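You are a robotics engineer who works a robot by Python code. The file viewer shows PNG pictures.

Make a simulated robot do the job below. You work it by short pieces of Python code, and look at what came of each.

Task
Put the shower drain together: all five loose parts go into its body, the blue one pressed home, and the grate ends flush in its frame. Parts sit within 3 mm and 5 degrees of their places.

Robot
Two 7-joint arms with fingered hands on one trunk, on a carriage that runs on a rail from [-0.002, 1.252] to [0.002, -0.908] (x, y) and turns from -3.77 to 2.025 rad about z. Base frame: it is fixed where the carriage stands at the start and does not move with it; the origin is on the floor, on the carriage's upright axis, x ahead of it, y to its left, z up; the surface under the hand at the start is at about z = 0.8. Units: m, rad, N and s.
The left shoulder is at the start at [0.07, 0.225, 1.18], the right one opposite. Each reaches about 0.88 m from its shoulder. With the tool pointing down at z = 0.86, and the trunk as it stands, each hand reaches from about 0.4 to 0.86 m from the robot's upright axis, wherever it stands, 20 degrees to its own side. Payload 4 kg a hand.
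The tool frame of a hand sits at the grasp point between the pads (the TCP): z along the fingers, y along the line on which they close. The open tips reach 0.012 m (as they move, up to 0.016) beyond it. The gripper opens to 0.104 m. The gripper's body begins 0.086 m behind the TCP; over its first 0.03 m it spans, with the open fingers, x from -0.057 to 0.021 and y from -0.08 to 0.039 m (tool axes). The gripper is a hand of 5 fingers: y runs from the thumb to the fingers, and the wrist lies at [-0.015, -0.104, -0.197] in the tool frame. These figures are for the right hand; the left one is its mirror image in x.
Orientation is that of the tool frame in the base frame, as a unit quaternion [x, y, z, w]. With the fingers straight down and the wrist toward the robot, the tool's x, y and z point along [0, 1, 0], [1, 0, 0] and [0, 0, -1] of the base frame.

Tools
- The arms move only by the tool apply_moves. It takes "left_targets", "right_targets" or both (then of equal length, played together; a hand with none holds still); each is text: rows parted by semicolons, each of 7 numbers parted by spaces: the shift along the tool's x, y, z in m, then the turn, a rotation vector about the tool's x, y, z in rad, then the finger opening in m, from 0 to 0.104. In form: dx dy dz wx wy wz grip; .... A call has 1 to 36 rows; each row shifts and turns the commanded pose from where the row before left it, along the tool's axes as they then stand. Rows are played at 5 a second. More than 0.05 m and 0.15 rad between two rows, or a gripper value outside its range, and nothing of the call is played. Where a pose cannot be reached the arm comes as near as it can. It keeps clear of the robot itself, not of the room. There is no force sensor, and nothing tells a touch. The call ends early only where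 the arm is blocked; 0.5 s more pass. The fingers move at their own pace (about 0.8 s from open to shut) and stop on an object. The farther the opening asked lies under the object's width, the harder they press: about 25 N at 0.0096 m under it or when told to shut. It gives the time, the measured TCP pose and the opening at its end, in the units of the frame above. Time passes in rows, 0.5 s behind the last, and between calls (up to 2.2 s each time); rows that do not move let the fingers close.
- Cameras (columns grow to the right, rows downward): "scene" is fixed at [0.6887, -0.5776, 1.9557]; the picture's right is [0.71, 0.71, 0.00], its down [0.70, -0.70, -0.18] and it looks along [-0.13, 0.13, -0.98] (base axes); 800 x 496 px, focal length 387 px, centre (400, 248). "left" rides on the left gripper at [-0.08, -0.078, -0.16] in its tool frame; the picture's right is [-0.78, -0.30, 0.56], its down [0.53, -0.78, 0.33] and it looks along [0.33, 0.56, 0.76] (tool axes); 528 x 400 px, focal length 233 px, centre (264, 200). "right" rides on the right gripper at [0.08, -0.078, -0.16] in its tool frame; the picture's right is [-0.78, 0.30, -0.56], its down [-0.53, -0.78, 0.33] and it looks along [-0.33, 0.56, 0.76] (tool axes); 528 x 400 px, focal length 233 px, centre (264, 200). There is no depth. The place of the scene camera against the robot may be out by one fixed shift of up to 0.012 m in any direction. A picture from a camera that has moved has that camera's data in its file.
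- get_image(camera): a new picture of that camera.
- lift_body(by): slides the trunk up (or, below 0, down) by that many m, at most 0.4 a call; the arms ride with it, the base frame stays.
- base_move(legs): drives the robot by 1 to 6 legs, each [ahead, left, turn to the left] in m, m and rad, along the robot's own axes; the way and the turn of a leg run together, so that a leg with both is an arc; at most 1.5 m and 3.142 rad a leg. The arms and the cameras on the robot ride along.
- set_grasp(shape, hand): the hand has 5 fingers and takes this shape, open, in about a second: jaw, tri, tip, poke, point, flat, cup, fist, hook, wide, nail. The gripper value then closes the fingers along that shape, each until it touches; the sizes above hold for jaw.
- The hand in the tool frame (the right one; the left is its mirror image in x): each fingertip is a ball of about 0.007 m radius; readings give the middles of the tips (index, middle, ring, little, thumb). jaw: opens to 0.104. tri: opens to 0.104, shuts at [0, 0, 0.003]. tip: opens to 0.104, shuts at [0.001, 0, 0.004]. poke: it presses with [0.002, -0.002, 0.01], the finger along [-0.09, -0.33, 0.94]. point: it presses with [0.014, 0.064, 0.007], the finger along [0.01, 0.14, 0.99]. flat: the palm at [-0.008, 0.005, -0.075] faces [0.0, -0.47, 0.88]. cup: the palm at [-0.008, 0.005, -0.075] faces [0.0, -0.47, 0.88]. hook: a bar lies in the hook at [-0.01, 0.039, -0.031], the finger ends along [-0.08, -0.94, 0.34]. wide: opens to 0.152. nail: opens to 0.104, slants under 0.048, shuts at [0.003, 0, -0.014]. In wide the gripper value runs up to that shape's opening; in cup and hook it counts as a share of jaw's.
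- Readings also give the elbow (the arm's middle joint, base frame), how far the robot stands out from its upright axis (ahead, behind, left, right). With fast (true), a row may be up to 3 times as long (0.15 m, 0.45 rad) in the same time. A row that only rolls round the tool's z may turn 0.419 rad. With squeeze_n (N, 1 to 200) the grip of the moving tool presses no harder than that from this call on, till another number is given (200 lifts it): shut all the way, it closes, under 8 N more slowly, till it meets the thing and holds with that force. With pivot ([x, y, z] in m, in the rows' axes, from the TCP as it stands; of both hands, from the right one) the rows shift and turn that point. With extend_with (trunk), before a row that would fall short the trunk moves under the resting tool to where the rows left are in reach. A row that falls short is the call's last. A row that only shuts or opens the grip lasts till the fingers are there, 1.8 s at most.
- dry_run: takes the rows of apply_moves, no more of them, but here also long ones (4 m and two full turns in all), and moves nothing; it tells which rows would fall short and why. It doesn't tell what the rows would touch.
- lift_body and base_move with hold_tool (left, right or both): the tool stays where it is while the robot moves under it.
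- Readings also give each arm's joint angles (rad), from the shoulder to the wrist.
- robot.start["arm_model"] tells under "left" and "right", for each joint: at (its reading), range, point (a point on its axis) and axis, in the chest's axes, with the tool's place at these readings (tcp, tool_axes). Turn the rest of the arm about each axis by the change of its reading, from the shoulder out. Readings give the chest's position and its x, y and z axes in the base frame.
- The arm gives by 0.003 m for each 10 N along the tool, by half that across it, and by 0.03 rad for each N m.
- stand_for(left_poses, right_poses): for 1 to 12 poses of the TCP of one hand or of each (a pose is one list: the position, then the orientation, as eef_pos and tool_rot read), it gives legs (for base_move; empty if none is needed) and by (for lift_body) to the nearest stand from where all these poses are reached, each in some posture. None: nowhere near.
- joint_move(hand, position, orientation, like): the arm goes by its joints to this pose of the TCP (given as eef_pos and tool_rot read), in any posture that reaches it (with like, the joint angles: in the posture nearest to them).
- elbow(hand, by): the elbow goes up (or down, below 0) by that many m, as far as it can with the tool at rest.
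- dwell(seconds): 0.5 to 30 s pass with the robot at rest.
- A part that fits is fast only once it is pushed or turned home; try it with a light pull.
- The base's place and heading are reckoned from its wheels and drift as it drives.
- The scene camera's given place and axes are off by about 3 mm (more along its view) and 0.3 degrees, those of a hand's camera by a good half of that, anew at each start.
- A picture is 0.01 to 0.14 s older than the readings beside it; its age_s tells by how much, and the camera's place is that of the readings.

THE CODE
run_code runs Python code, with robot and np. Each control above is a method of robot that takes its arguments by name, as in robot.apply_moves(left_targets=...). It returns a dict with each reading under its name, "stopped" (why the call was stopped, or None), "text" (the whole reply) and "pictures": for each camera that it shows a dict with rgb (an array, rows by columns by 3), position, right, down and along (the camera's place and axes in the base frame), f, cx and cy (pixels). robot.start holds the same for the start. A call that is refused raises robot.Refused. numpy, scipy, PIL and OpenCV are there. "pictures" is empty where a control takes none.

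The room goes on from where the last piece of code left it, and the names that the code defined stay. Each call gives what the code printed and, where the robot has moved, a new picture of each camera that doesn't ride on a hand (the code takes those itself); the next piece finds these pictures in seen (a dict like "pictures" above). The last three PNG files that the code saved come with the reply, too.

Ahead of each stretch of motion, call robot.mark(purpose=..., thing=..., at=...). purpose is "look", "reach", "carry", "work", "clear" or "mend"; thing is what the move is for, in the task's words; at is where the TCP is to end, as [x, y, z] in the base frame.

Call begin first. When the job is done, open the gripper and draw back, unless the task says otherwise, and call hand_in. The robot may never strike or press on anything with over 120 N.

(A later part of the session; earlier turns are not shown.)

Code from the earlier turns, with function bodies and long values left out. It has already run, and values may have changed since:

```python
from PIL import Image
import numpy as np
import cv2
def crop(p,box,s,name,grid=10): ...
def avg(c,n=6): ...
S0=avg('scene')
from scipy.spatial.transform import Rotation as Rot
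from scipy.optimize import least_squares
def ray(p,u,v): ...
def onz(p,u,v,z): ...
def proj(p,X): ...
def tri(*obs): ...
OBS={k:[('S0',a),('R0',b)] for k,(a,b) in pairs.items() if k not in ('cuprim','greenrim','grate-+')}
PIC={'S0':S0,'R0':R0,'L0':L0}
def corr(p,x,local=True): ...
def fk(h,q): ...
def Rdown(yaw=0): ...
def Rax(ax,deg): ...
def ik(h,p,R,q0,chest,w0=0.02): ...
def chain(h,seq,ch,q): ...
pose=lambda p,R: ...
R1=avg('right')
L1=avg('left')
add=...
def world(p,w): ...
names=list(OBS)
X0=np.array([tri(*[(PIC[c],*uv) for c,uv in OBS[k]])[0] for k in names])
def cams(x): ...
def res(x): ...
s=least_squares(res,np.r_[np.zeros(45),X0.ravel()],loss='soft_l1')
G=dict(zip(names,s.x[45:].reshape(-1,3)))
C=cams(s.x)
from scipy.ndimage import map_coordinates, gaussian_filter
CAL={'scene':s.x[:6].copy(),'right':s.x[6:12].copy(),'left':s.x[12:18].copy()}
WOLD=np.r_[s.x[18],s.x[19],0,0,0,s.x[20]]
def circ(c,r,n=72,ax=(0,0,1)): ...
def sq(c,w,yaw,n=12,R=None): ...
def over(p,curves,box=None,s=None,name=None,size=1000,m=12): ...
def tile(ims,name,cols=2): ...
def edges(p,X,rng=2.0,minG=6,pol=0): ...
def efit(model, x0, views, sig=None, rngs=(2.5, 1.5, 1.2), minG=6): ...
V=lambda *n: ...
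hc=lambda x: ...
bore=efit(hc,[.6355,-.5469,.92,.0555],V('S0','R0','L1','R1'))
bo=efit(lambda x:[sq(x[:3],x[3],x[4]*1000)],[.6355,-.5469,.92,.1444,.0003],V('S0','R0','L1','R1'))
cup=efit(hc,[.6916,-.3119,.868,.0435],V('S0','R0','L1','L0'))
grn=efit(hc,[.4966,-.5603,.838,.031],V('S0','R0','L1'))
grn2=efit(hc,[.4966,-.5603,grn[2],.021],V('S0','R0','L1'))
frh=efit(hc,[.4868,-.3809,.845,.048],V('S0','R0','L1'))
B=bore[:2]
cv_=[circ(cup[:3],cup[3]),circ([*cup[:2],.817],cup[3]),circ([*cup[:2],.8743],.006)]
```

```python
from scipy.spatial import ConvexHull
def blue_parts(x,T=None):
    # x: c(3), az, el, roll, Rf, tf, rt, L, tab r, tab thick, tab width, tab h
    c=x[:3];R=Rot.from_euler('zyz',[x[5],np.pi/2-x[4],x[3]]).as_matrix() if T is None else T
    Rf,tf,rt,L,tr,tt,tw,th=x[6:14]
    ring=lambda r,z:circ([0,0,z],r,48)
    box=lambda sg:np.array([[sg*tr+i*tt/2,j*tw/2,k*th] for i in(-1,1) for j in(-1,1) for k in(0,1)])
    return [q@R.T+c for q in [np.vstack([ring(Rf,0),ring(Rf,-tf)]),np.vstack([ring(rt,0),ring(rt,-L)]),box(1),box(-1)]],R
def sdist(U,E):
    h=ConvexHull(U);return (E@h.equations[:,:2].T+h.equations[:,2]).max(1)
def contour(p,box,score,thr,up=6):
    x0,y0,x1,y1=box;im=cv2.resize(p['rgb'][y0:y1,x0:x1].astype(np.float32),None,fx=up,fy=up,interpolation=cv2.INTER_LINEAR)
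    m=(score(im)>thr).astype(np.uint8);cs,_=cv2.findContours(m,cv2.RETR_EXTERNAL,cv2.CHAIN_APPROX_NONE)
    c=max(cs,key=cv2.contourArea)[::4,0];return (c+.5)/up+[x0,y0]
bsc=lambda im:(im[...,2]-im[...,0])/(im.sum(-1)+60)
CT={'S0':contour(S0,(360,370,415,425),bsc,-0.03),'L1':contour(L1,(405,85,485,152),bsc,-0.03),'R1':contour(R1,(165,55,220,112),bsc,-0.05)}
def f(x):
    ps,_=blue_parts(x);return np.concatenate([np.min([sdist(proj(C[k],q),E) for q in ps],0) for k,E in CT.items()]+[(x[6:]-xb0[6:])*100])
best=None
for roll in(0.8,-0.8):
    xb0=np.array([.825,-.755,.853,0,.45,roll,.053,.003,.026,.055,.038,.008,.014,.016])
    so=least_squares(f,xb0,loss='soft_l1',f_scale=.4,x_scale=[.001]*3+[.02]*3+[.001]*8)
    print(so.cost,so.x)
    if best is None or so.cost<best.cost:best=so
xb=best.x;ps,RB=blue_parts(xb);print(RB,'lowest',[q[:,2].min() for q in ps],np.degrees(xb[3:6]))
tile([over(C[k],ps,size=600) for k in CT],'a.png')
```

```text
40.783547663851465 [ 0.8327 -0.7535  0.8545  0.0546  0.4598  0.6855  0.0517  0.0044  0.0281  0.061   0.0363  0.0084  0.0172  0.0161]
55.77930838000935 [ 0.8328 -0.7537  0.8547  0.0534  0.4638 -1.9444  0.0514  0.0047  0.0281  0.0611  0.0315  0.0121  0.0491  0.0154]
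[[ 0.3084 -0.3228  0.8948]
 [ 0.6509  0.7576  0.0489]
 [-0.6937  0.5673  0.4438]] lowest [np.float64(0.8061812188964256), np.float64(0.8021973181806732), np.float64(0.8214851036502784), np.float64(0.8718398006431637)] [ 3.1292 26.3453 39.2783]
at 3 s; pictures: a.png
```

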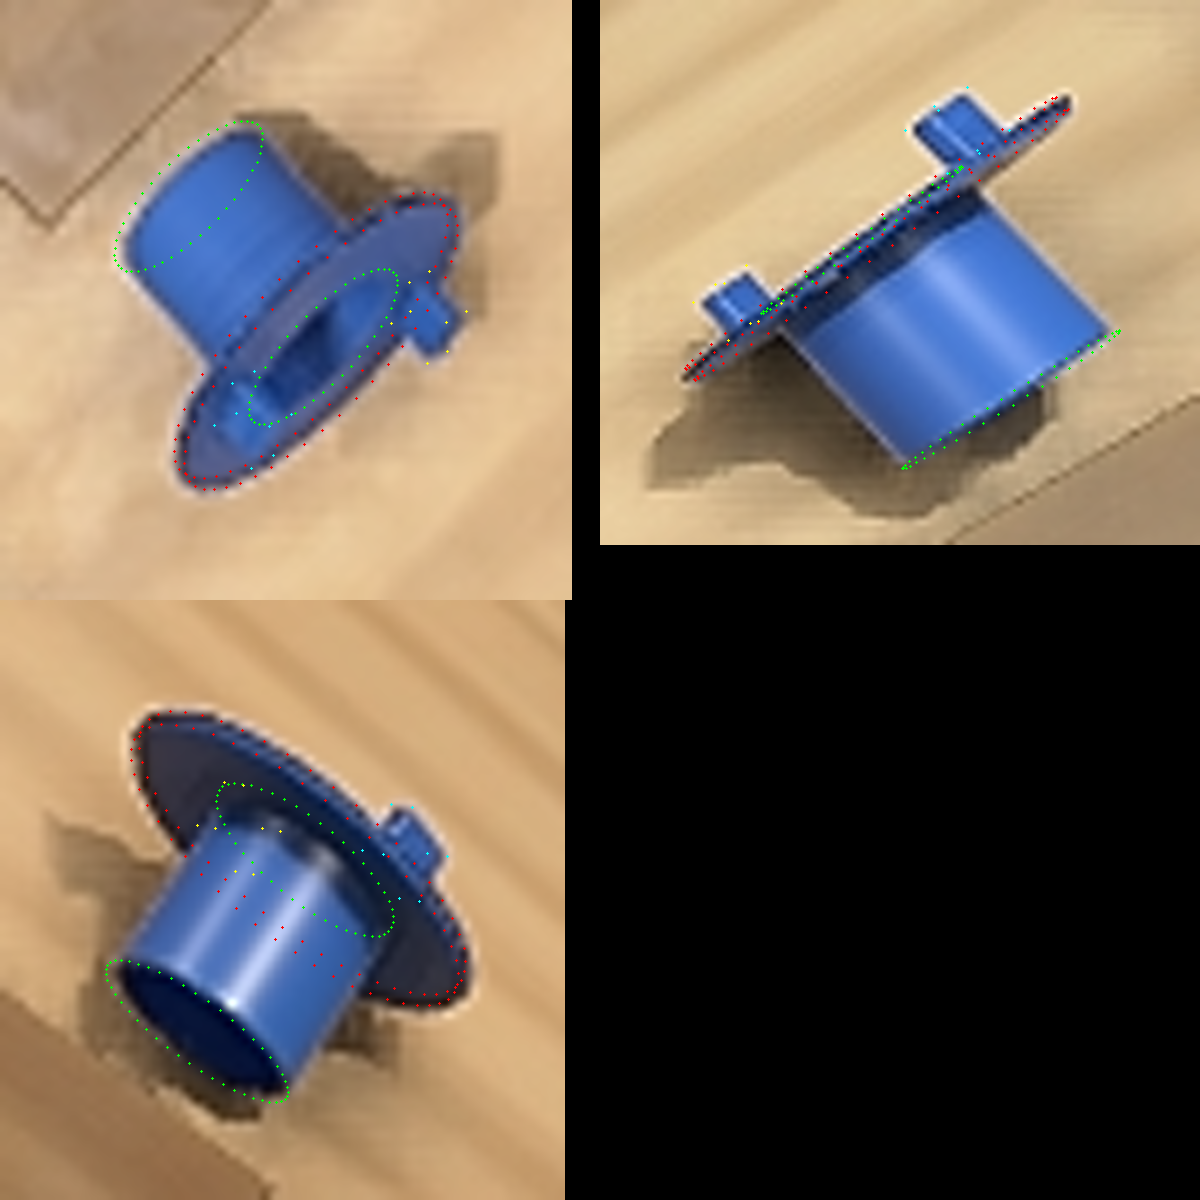

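```python
robot.mark(purpose="reach",thing="white trap cup",at=[0.691,-0.3116,0.866])
r=robot.set_grasp(shape='tri',hand='left');print(r['text']);ST=r
L2=avg('left');S2=avg('scene')
crop(L2,(100,120,360,360),4,'a.png',20);crop(S2,(340,140,490,290),6,'b.png',20)
```

```text
time_s: 4.3
left_eef_pos: [0.6261, -0.4658, 1.1861]
left_tool_rot: [0.711, 0.703, -0.001, 0.0]
left_gripper_width: 0.1017
left_shape: tri
left_fingertips: [[-0.0077, 0.0579, 0.003], [0.009, 0.0589, 0.0041], [0.0244, -0.0058, -0.0534], [0.0376, -0.0091, -0.0571], [0.0008, -0.0589, 0.0024]]
left_joint angles: [1.944, 0.234, -1.494, 1.351, -1.833, 1.525, -2.028]
left_elbow: [0.3868, -0.1706, 1.3031]
right_eef_pos: [0.3969, -0.9324, 1.1379]
right_tool_rot: [0.711, 0.703, 0.0, 0.0]
right_gripper_width: 0.1036
right_shape: jaw
right_fingertips: [[0.0062, 0.0575, 0.0031], [-0.0112, 0.0593, 0.0036], [-0.0284, 0.0595, 0.0008], [-0.0436, 0.0569, -0.0198], [-0.0003, -0.0595, 0.002]]
right_joint angles: [0.175, 1.253, 0.651, 2.021, 1.379, -1.831, 0.255]
right_elbow: [0.096, -1.0022, 1.0877]
trunk travel left (down, up): [-0.675, 0.265]
robot x, y, heading: [0.0002, -0.4527, -0.01]
stands out: [0.701, 0.228, 1.923, 0.68]
chest position: [0.0009, -0.4497, 1.1817]
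chest axes: [[0.9999, -0.0128, 0.0], [0.0128, 0.9999, 0.0001], [0.0, -0.0001, 1.0]]
at 4 s; pictures: scene, a.png, b.png
```

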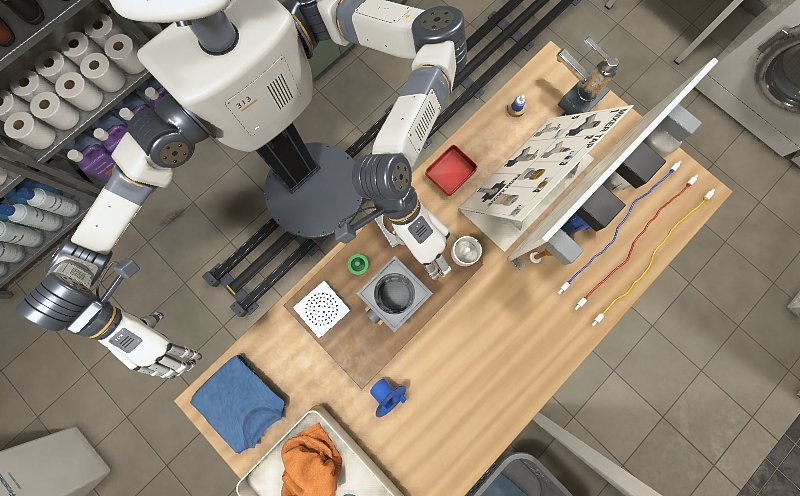

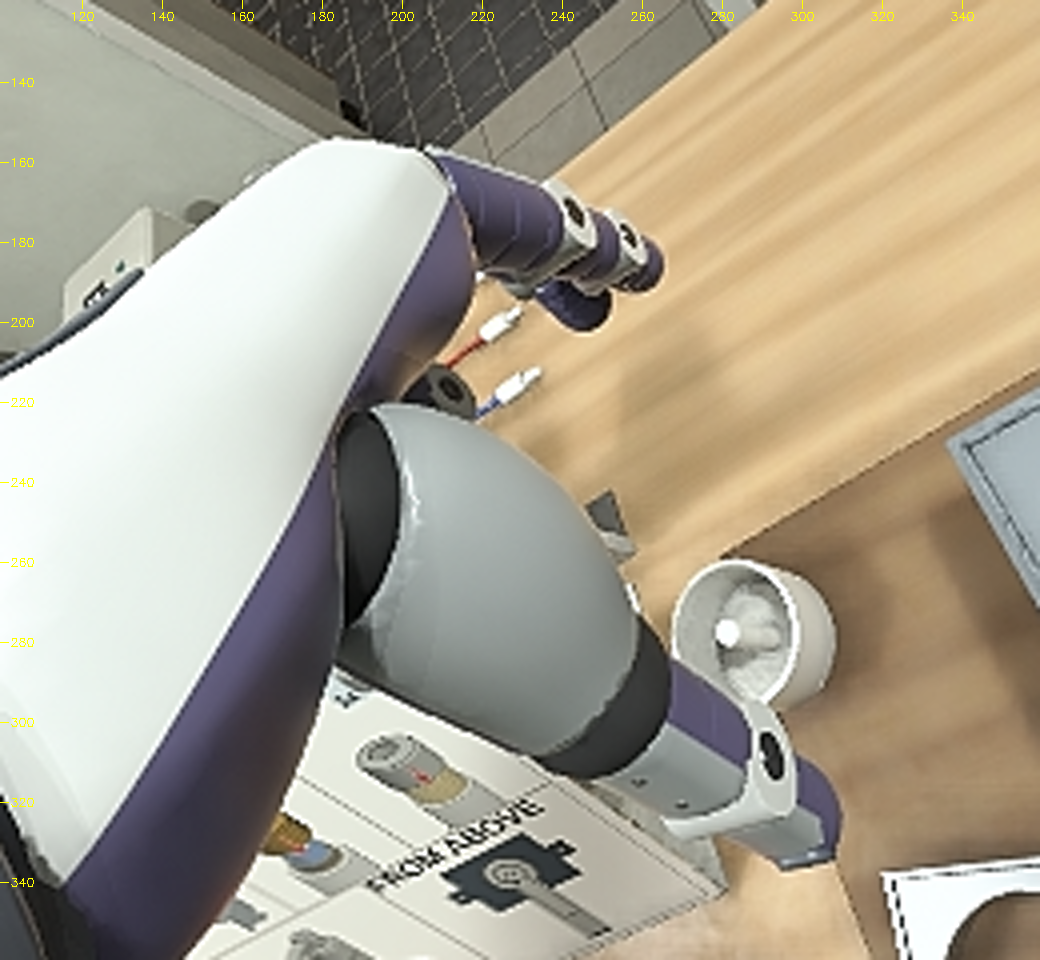

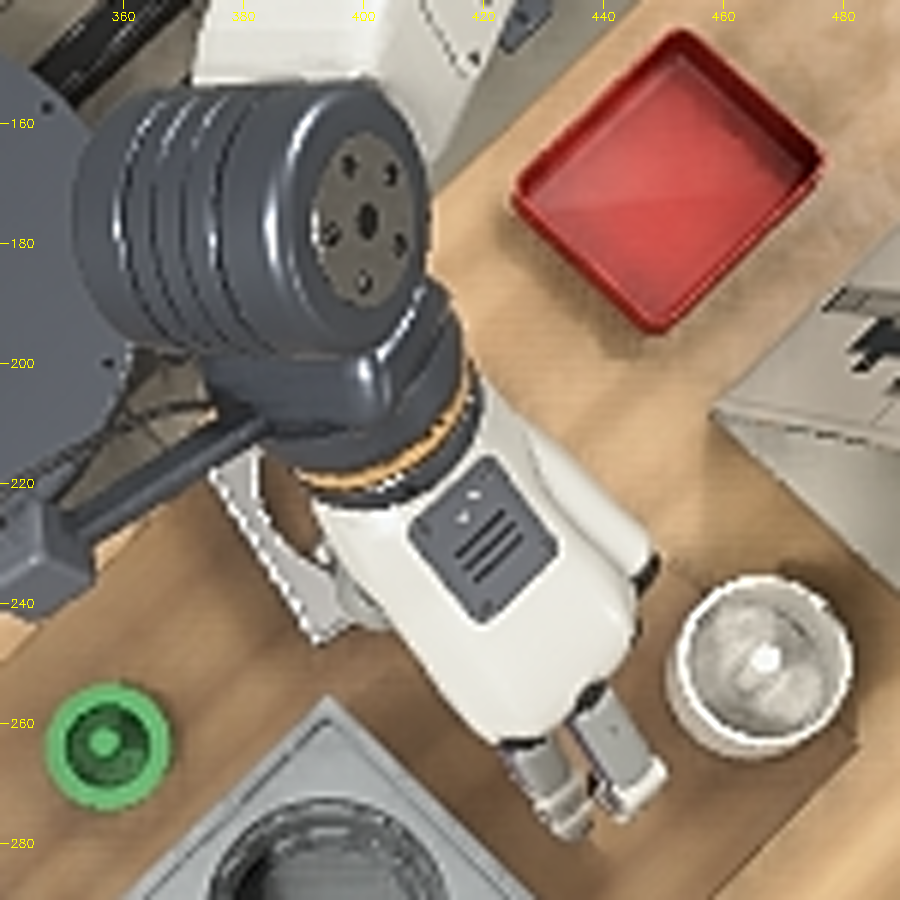

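```python
def meas(h,r=None):
    r=r or ST;return np.array(r[h+'_eef_pos']),Rot.from_quat(r[h+'_tool_rot']).as_matrix()
CMD={}
Rh=Rax([0,0,1],np.degrees(-0.0125))
CMD['left']=[np.array([0.6257,-0.4654,1.1855]),Rh@Rdown(0),0.102]
CMD['right']=[np.array([0.3966,-0.932,1.1386]),Rh@Rdown(0),0.104]
def plan(h,wps,start=None):
    # wps: (pos,R,grip,step) ; None keeps; corners rounded by smoothing of free-air legs
    p,R,g=start or CMD[h];out=[]
    for w in wps:
        p2=p if w[0] is None else np.array(w[0],float);R2=R if w[1] is None else w[1];g2=g if w[2] is None else w[2]
        step=w[3] if len(w)>3 else 0.04
        rv=Rot.from_matrix(R2@R.T).as_rotvec()
        n=step if isinstance(step,int) else max(1,int(np.ceil(max(np.linalg.norm(p2-p)/step,np.linalg.norm(rv)/0.13)-1e-6)))
        for t in np.arange(1,n+1)/n: out.append([p+(p2-p)*t,Rot.from_rotvec(rv*t).as_matrix()@R,g+(g2-g)*t])
        p,R,g=p2,R2,g2
    return out
def bez(h,ctrl,R2,g2,step=0.04,start=None,rot_end=0.85,ease=True):
    p,R,g=start or CMD[h];R2=R if R2 is None else R2;g2=g if g2 is None else g2
    Pn=np.array([p]+[np.array(c,float) for c in ctrl]);from math import comb
    t=np.linspace(0,1,400);k=len(Pn)-1
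    X=sum(comb(k,i)*np.outer(t**i*(1-t)**(k-i),Pn[i]) for i in range(k+1));sarc=np.r_[0,np.cumsum(np.linalg.norm(np.diff(X,axis=0),axis=1))]
    rv=Rot.from_matrix(R2@R.T).as_rotvec()
    n=max(2,int(np.ceil(max(sarc[-1]/step,np.linalg.norm(rv)/0.125/rot_end))))
    w=np.r_[0.5,np.ones(max(n-1,1)),0.5] if ease else np.ones(n);u=np.cumsum(w)/w.sum();out=[]
    for a in u:
        b=min(1,a/rot_end)
        out.append([np.array([np.interp(a*sarc[-1],sarc,X[:,j]) for j in range(3)]),Rot.from_rotvec(rv*b).as_matrix()@R,g+(g2-g)*b])
    return out
def rows(h,path):
    p,R,g=CMD[h];o=[]
    for p2,R2,g2 in path:
        o.append(' '.join('%.5f'%v for v in np.r_[R.T@(p2-p),Rot.from_matrix(R.T@R2).as_rotvec(),g2]));p,R=p2,R2
    return '; '.join(o)
def report(h):
    p,R=meas(h);print(h,'pos',p,'err mm',((p-CMD[h][0])*1000).round(1),'rot err deg',np.degrees(Rot.from_matrix(R@CMD[h][1].T).as_rotvec()).round(2),'grip',ST[h+'_gripper_width'],'q',ST[h+'_joint angles'],'elbow',ST[h+'_elbow'],'\n  tips',ST[h+'_fingertips'])
def go(left=None,right=None,dry=False,**kw):
    global ST
    d={k:list(v) for k,v in(('left',left),('right',right)) if v};n=max(map(len,d.values()))
    for k in d:d[k]+= [d[k][-1]]*(n-len(d[k]))
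    a={k+'_targets':rows(k,v) for k,v in d.items()}
    if dry: print(robot.dry_run(**a)['text']);return
    ST=robot.apply_moves(**a,**kw)
    for k,v in d.items():CMD[k]=[v[-1][0].copy(),v[-1][1].copy(),v[-1][2]]
    print('t',ST['time_s'],'rows',n,'stopped',ST['stopped'],'chest',ST['chest position'])
    ex=[l for l in ST['text'].split('\n') if not l.startswith(('time_s','left_','right_','trunk travel','robot x','stands','chest'))]
    if ex:print(ex)
    for k in d:report(k)
def pic(c,n=4):
    p=corr(avg(c,n),CAL[c]);return world(p,WOLD) if c=='scene' else p
RC=Rdown(-15)@Rax([0,1,0],10)
print(RC)
CUP=np.array([0.6912,-0.3117,0.874])
path=bez('left',[(0.66,-0.37,1.12),(CUP[0],CUP[1],1.03),(CUP[0],CUP[1],0.915)],RC,0.04)
go(left=path,dry=True)
```

```text
[[ 0.2549  0.9659  0.0449]
 [ 0.9513 -0.2588  0.1677]
 [ 0.1736  0.     -0.9848]]
every row is in reach
left fingertips at the last pose, as now bent (base frame): [[0.745, -0.334, 0.911], [0.75, -0.318, 0.913], [0.688, -0.295, 0.972], [0.689, -0.284, 0.978], [0.634, -0.297, 0.913]]
at 4 s; pictures: scene
```

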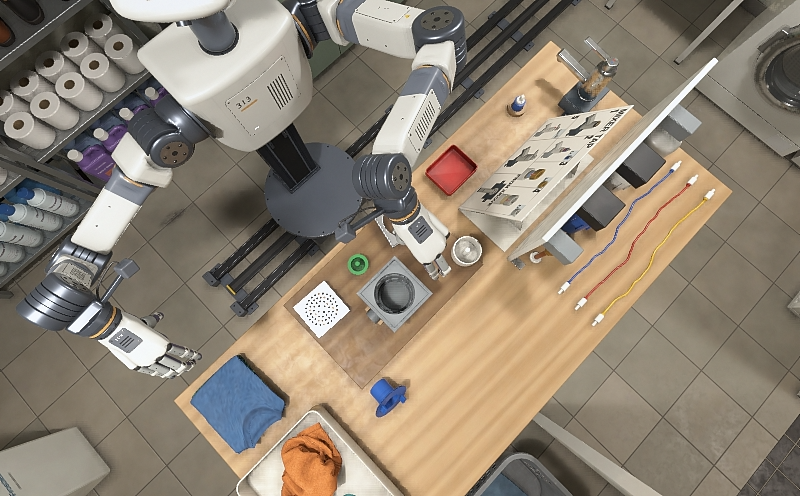

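```python
path=bez('left',[(0.66,-0.37,1.12),(CUP[0],CUP[1],1.03),(CUP[0],CUP[1],0.905)],RC,0.028)
go(left=path)
L3=pic('left');S3=pic('scene')
def tips(h):
    p,R=meas(h);return np.array(ST[h+'_fingertips'])@R.T+p
cupm=lambda x:[circ(x[:3],x[3]),circ([x[0],x[1],x[2]+.0043],.006,24)]
over(L3,cupm([*cup[:3],.0402])+[tips('left')],box=(130,120,400,380),name='a.png')
crop(L3,(0,0,528,400),2,'l.png',50)
```

```text
t 6.8 rows 10 stopped None chest [0.0008, -0.4498, 1.1817]
["left joints allow a turn about the tool's z of: [0.349, -1.92]"]
left pos [ 0.692  -0.3129  0.9044] err mm [ 0.8 -1.2 -0.6] rot err deg [ 0.06 -0.07 -0.18] grip 0.0296 q [1.517, 0.548, -1.724, 1.433, -2.185, 1.002, -2.332] elbow [0.3745, -0.0684, 1.1603] 
  tips [[-0.0087, 0.0215, 0.0035], [0.0085, 0.0202, 0.0027], [0.0249, -0.0066, -0.0559], [0.0367, -0.0082, -0.0617], [-0.0001, -0.0203, 0.0019]]
at 7 s; pictures: scene, a.png, l.png
```

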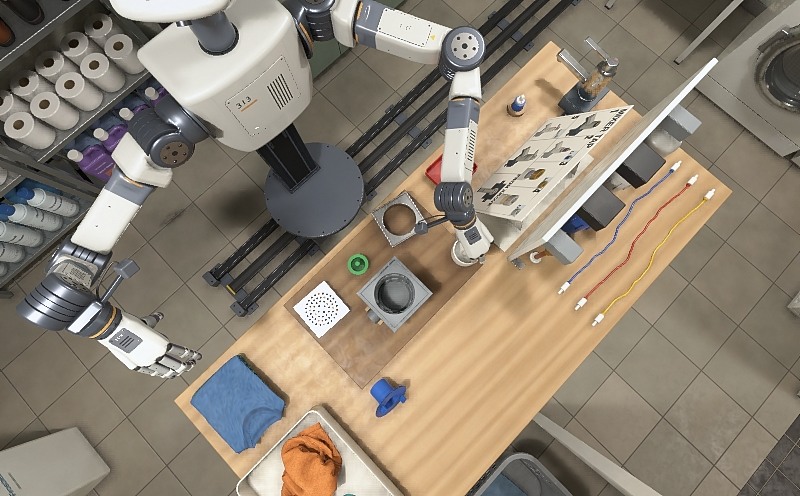

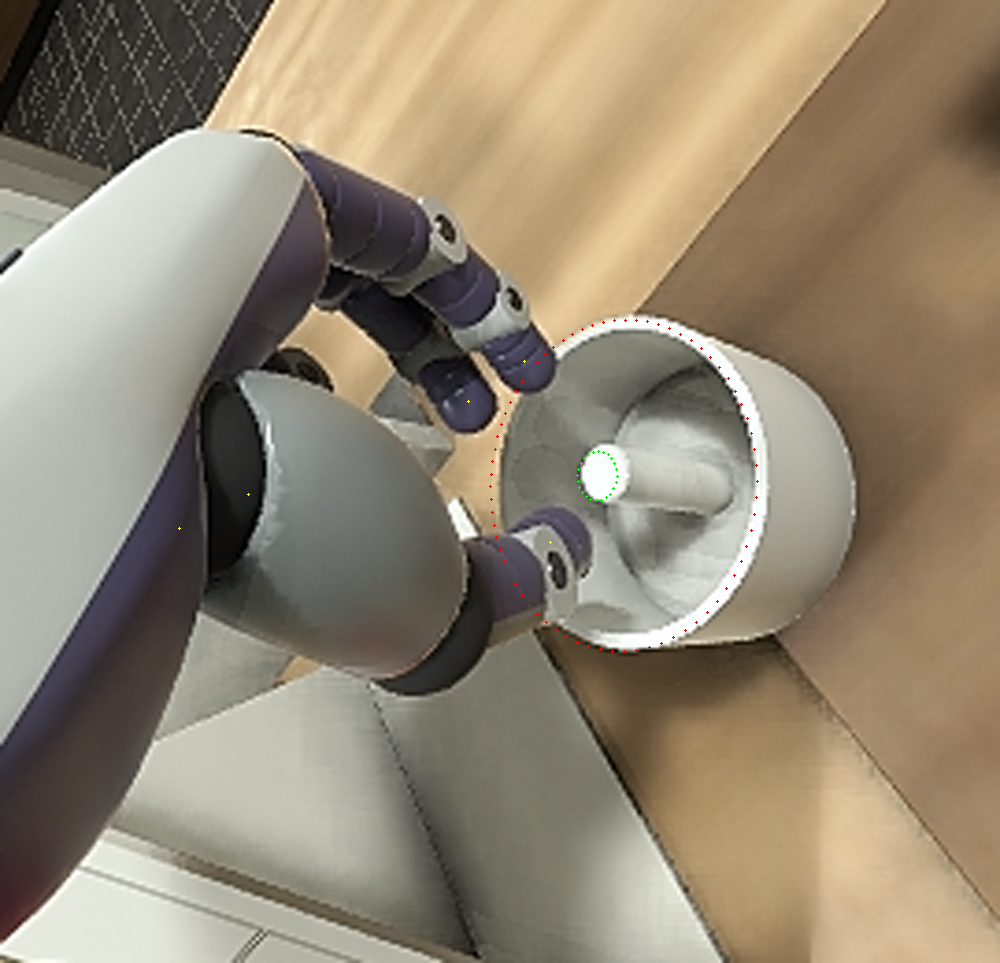

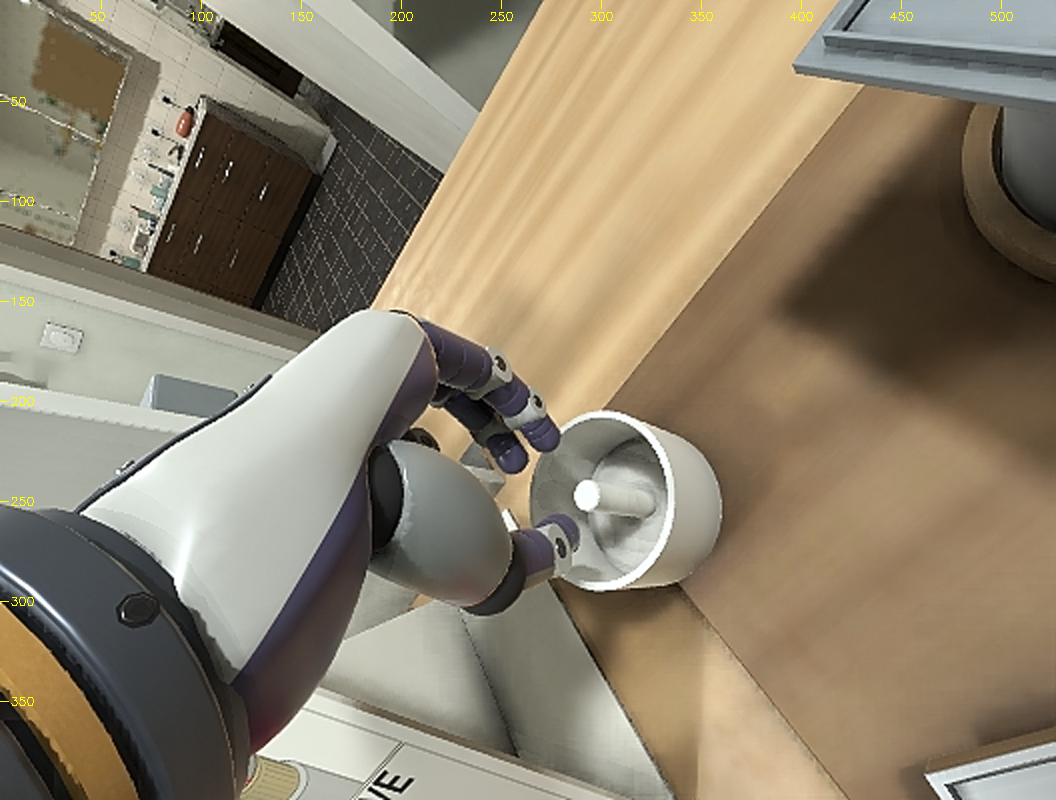

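```python
def intool(h,X):
    p,R=meas(h);return R.T@(np.asarray(X)-p)
m2=lambda x:[circ(x[:3],x[3]),circ(x[:3],x[4]),circ([x[0],x[1],x[5]],x[6],36),circ([x[0],x[1],x[2]-x[7]],x[3])]
x=efit(m2,[.6925,-.313,.8698,.0402,.037,.8743,.0065,.05],[(L3,[0,1,2],None)],sig=[1,1,.001,.0005,.001,.002,.001,.001]);print(x)
print('post top rel. TCP (base axes)',np.r_[x[:2],x[5]]-meas('left')[0])
over(L3,m2(x),box=(255,195,370,305),name='a.png')
crop(L3,(380,0,528,150),6,'b.png')
```

```text
n 135 med px 0.19
[ 0.691  -0.313   0.8699  0.0383  0.0382  0.8723  0.007   0.05  ]
post top rel. TCP (base axes) [-0.001  -0.0001 -0.0321]
at 7 s; pictures: a.png, b.png
```

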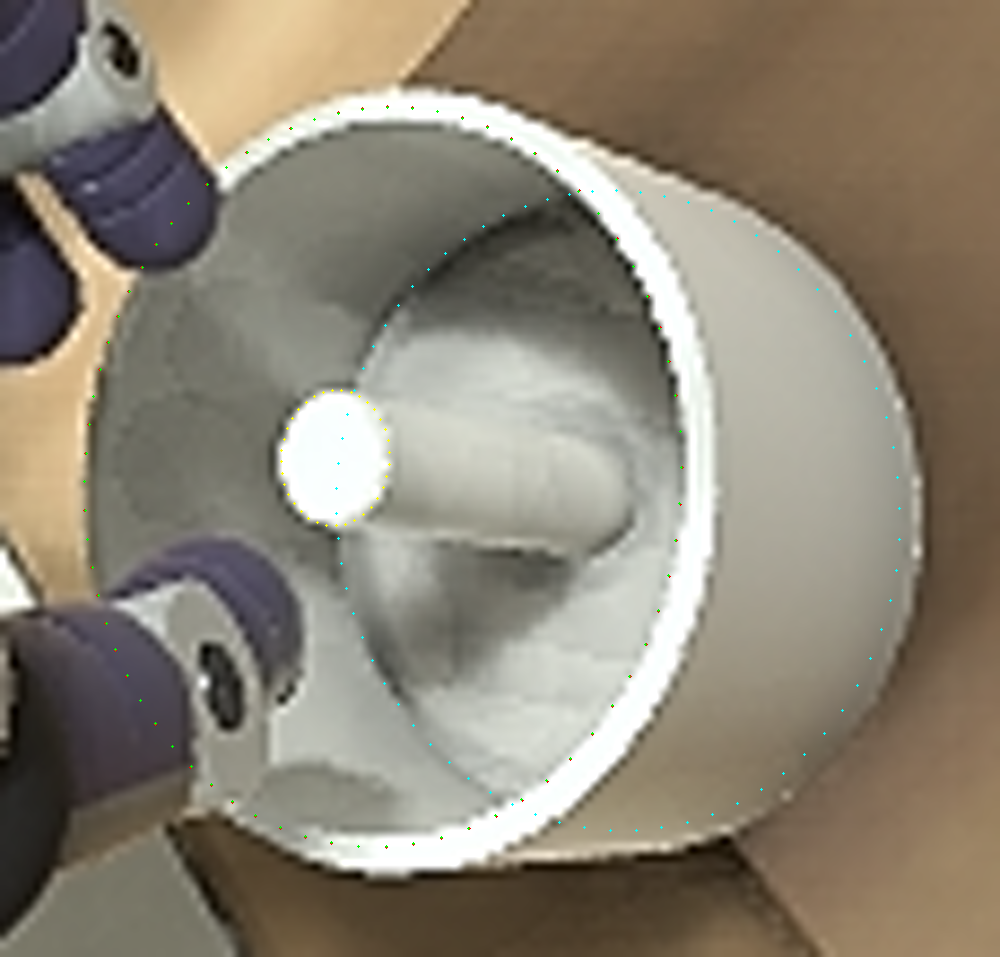

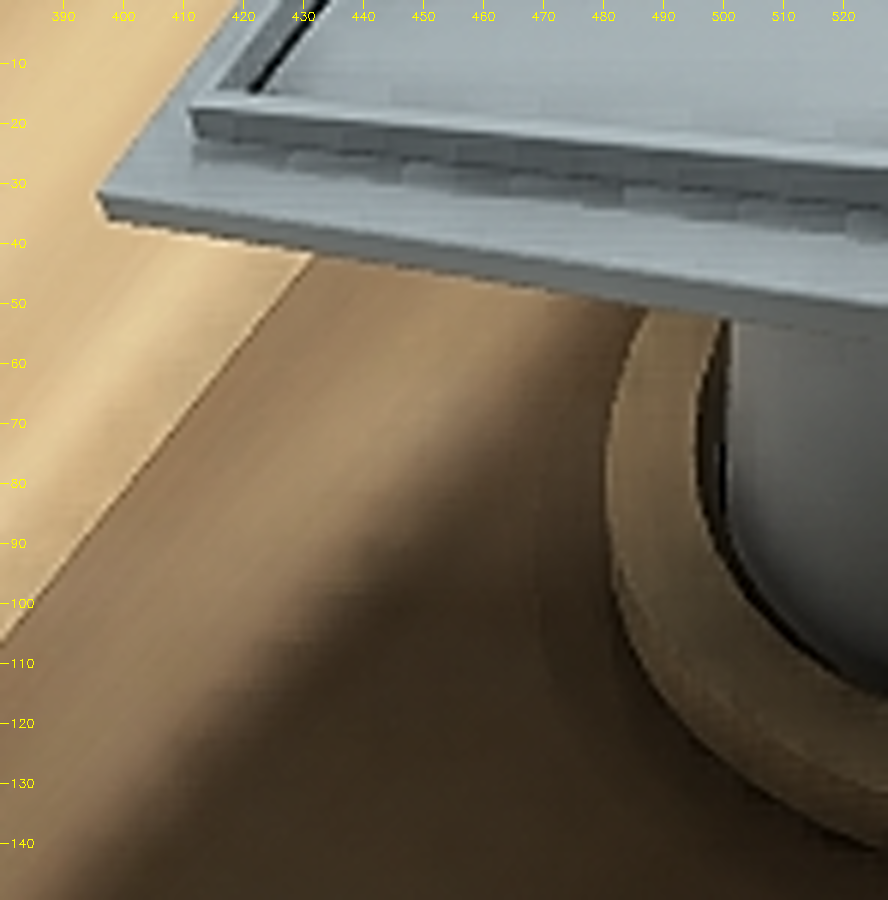

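```python
pg=CMD['left'][0]+[-0.0017,0,-0.0392]
go(left=plan('left',[(pg,None,None,3),(None,None,0.0,1)]),squeeze_n=12)
L4=pic('left');crop(L4,(200,160,370,330),6,'a.png')
```

```text
t 9.6 rows 4 stopped None chest [0.0008, -0.4497, 1.1817]
["left joints allow a turn about the tool's z of: [0.349, -1.92]"]
left pos [ 0.6891 -0.3113  0.8649] err mm [-0.4  0.4 -0.9] rot err deg [-0.02  0.02 -0.09] grip 0.0071 q [1.454, 0.536, -1.745, 1.41, -2.251, 0.951, -2.288] elbow [0.3766, -0.0702, 1.141] 
  tips [[-0.0089, 0.0107, 0.0039], [0.008, 0.009, 0.0032], [0.0254, -0.0069, -0.0599], [0.0357, -0.0075, -0.0662], [-0.0005, -0.0114, 0.0028]]
at 10 s; pictures: scene, a.png
```

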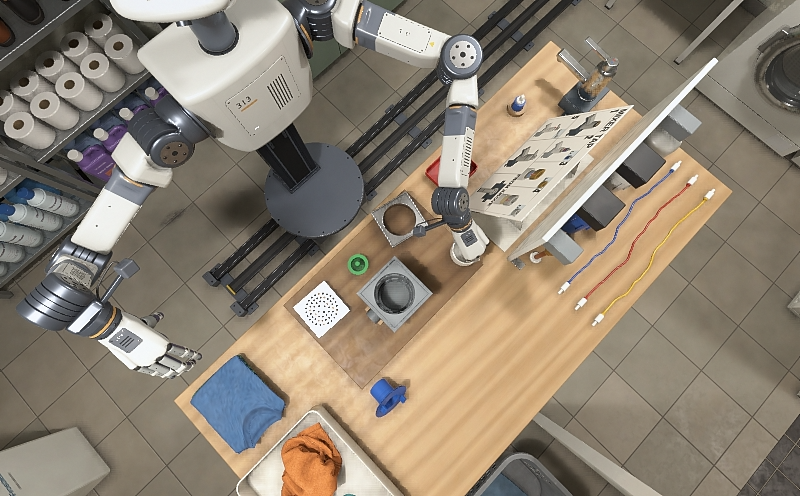

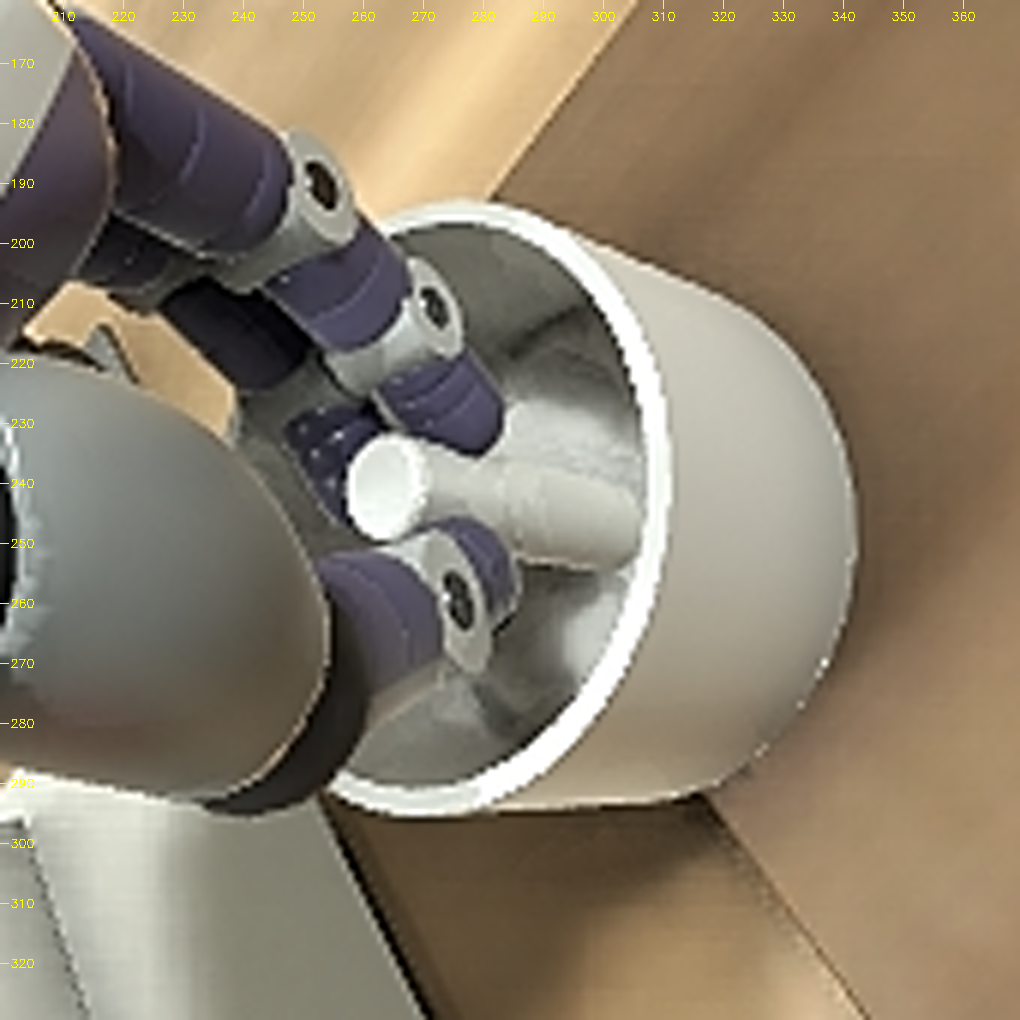

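```python
BC=np.array([0.6352,-0.5466,0.9205])
robot.mark(purpose="carry",thing="white trap cup",at=[0.634,-0.546,0.871])
p0=CMD['left'][0]
path=bez('left',[p0+[0,0,0.10],p0+[-0.005,-0.02,0.17],(0.634,-0.52,1.02),(0.634,-0.546,0.982)],None,None,step=0.033)
print(np.array([q[0] for q in path]))
go(left=path)
L5=pic('left');S5=pic('scene');R5=pic('right')
crop(L5,(180,120,460,400),4,'a.png');crop(R5,(0,0,160,130),6,'b.png')
```

```text
[[ 0.6894 -0.3119  0.8813]
 [ 0.6888 -0.3145  0.912 ]
 [ 0.6868 -0.3222  0.9418]
 [ 0.6828 -0.3375  0.9682]
 [ 0.6769 -0.3602  0.9882]
 [ 0.6699 -0.3874  1.0009]
 [ 0.6625 -0.4166  1.0077]
 [ 0.655  -0.4465  1.0099]
 [ 0.6478 -0.4765  1.0083]
 [ 0.641  -0.5061  1.0029]
 [ 0.6354 -0.5344  0.9919]
 [ 0.634  -0.546   0.982 ]]
t 12.5 rows 12 stopped None chest [0.0009, -0.4495, 1.1817]
["left joints allow a turn about the tool's z of: [0.698, -1.047]"]
left pos [ 0.6326 -0.5454  0.9803] err mm [-1.4  0.6 -1.7] rot err deg [ 0.14 -0.   -0.08] grip 0.0 q [1.641, 0.03, -1.676, 1.295, -2.126, 1.304, -2.075] elbow [0.4107, -0.2388, 1.2006] 
  tips [[-0.0087, 0.0041, 0.0037], [0.0096, 0.0027, 0.0036], [0.0251, -0.0065, -0.0632], [0.0359, -0.0069, -0.0682], [-0.0009, -0.002, 0.0021]]
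at 13 s; pictures: scene, a.png, b.png
```

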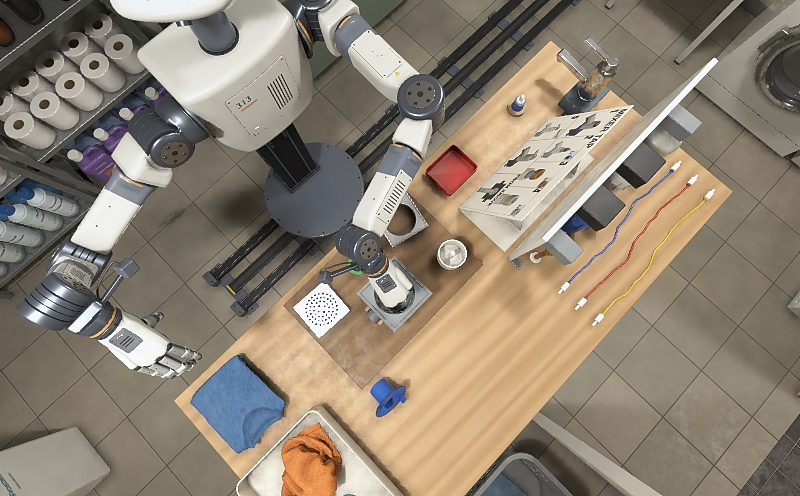

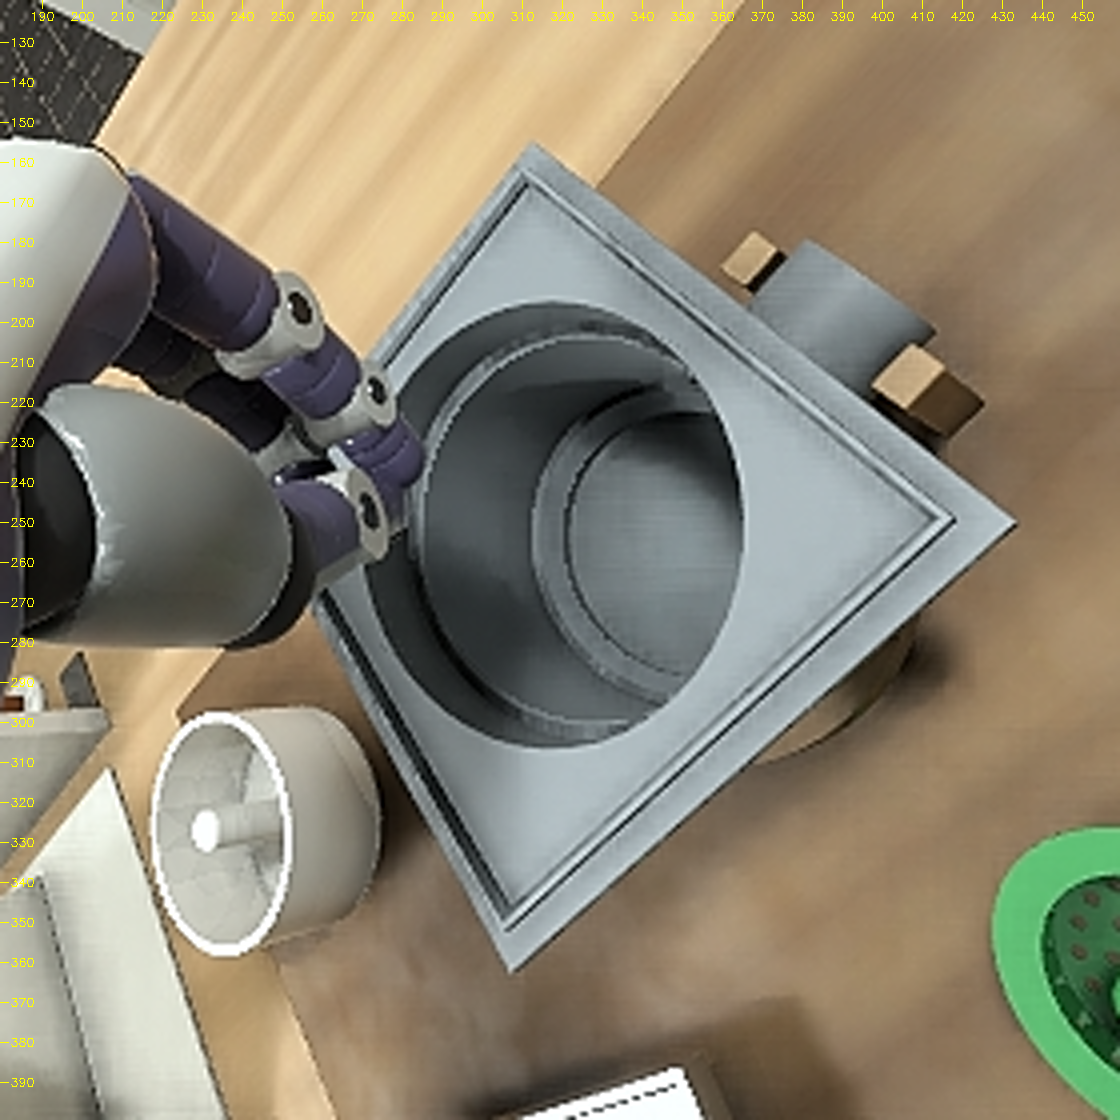

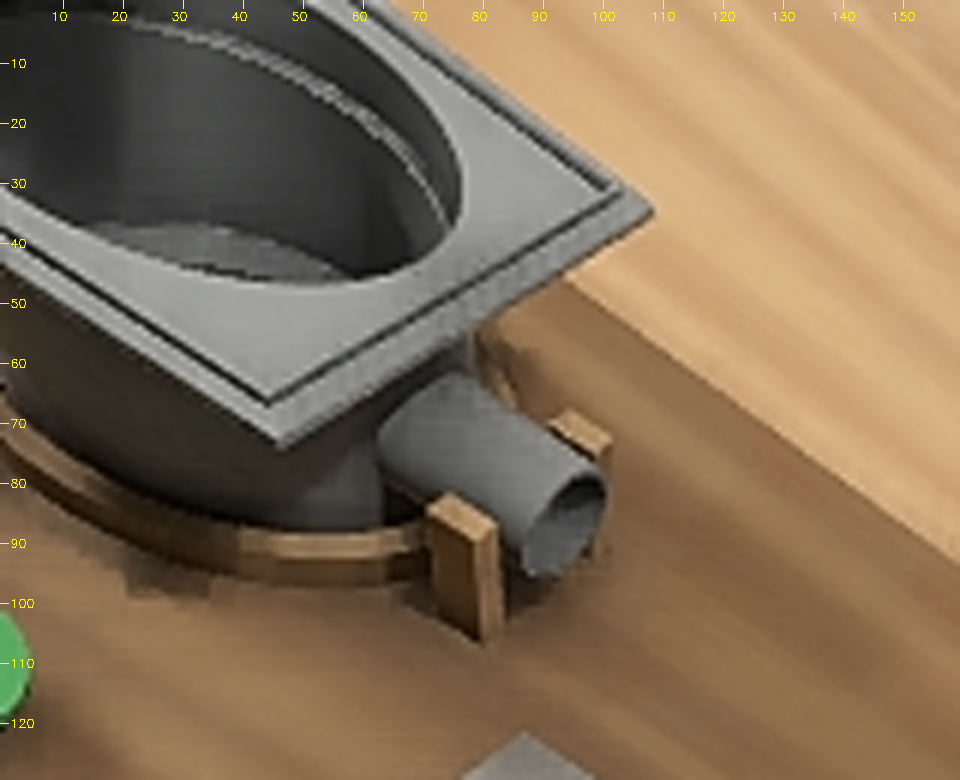

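```python
def camtool(c):
    # camera in tool frame, from the start picture
    p=corr(robot.get_image(camera=c)['pictures'][c],CAL[c]);t,R=meas(c);q=dict(p)
    q['position']=R.T@(p['position']-t)
    for k in('right','down','along'):q[k]=R.T@p[k]
    return q
LT=camtool('left');print({k:v for k,v in LT.items() if k!='rgb'})
def onx(p,u,v,x):
    o,d=ray(p,u,v);return o+d*(x-o[0])/d[0]
print('index PIP',onx(LT,253.5,191,-.018),'DIP',onx(LT,272,212,-.0165),'thumb DIP',onx(LT,276.3,260,-.009))
def cupmodel(x):
    a=Rot.from_rotvec([x[3],x[4],0]).as_matrix()[:,2];c=x[:3]
    return [circ(c,.0395,72,a),circ(c,.037,72,a),circ(c+a*.003,.007,36,a),circ(c-a*.05,.0395,72,a)]
def mk(p):
    def f(i,X,E):
        if i==3:
            c=X.mean(0);d=np.array(p['position'])-c;d[2]=0;d/=np.linalg.norm(d);return (X-c)@d>0.008
        return np.ones(len(X),bool)
    return f
x3=efit(cupmodel,[.691,-.313,.8699,0,0],[(L3,[0,1,2,3],mk(L3))],sig=[1,1,1,.1,.1],rngs=(1.2,1,1));print('before',x3)
x4=efit(cupmodel,[.689,-.312,.8699,0,0],[(L4,[0,1,2,3],mk(L4))],sig=[1,1,1,.1,.1],rngs=(2,1.2,1,1));print('gripped',x4)
X,_=tri((S5,452.2,254.2),(L5,231.5,327.8));print(X)
x5=efit(cupmodel,[X[0],X[1],.8699,0,0],[(L5,[0,1,2,3],mk(L5)),(S5,[0],None)],sig=[1,1,1,.01,.01],rngs=(2,1.2,1,1));print('now',x5)
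tile([over(L4,cupmodel(x4),size=650),over(L5,cupmodel(x5),size=650),over(S5,cupmodel(x5),size=650)],'a.png')
```

```text
{'position': array([-0.08  , -0.0773, -0.1621]), 'right': array([-0.7766, -0.2943,  0.5571]), 'down': array([ 0.5335, -0.7776,  0.3328]), 'along': array([0.3352, 0.5557, 0.7608]), 'f': 233.0, 'cx': 264.0, 'cy': 200.0, 'age_s': 0.024}
index PIP [-0.018   0.0289 -0.0339] DIP [-0.0165  0.0182 -0.0114] thumb DIP [-0.009  -0.0214 -0.018 ]
  n 140 med px 0.225
before [ 0.69   -0.3137  0.8707 -0.0062  0.0136]
  n 110 med px 0.164
gripped [ 0.6875 -0.3133  0.87   -0.0133  0.0219]
[ 0.6674 -0.3512  0.8749]
  n 223 med px 0.226
now [ 0.6664 -0.3502  0.8704  0.015  -0.0088]
at 13 s; pictures: a.png
```

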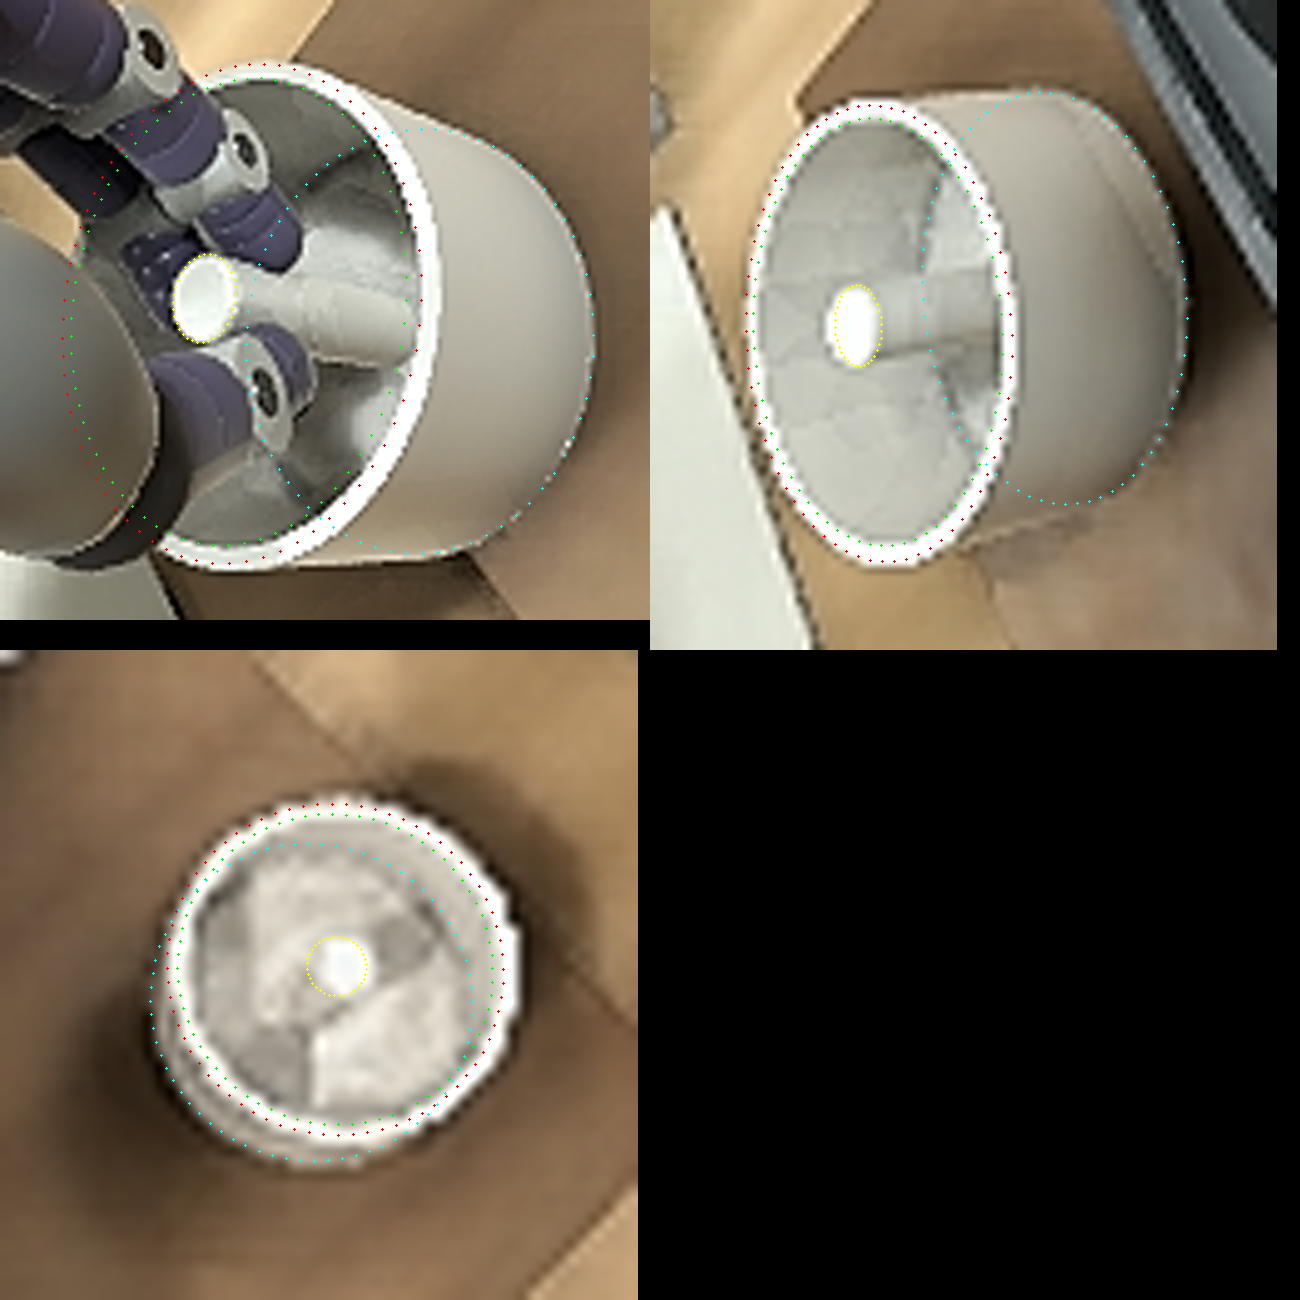

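```python
robot.mark(purpose="mend",thing="white trap cup",at=[0.666,-0.350,0.858])
RC=Rdown(-15)@Rax([0,1,0],3)
path=bez('left',[(0.645,-0.47,1.0),(0.666,-0.35,0.99),(0.666,-0.3503,0.893)],RC,0.023,step=0.04)
go(left=path)
L6=pic('left')
x6=efit(cupmodel,[.6664,-.3502,.8702,0,0],[(L6,[0,1,2,3],mk(L6))],sig=[1,1,.001,.002,.002],rngs=(2,1.2,1,1));print(x6, 'rel TCP',x6[:3]-meas('left')[0])
over(L6,cupmodel(x6)+[tips('left')[[0,1,4]]],name='a.png',m=25)
```

```text
t 14.6 rows 8 stopped None chest [0.0008, -0.4498, 1.1817]
["left joints allow a turn about the tool's z of: [0.349, -2.094]"]
left pos [ 0.6659 -0.3509  0.8926] err mm [-0.1 -0.6 -0.4] rot err deg [ 0.13  0.22 -0.11] grip 0.0199 q [1.482, 0.545, -1.707, 1.501, -2.176, 0.972, -2.225] elbow [0.3771, -0.0715, 1.1554] 
  tips [[-0.0097, 0.018, 0.0046], [0.0092, 0.0182, 0.0042], [0.0252, -0.008, -0.0562], [0.0357, -0.0078, -0.0623], [0.0008, -0.019, 0.0027]]
  n 146 med px 0.294
[ 0.6675 -0.3501  0.8722  0.0001 -0.0003] rel TCP [ 0.0016  0.0008 -0.0204]
at 15 s; pictures: scene, a.png
```

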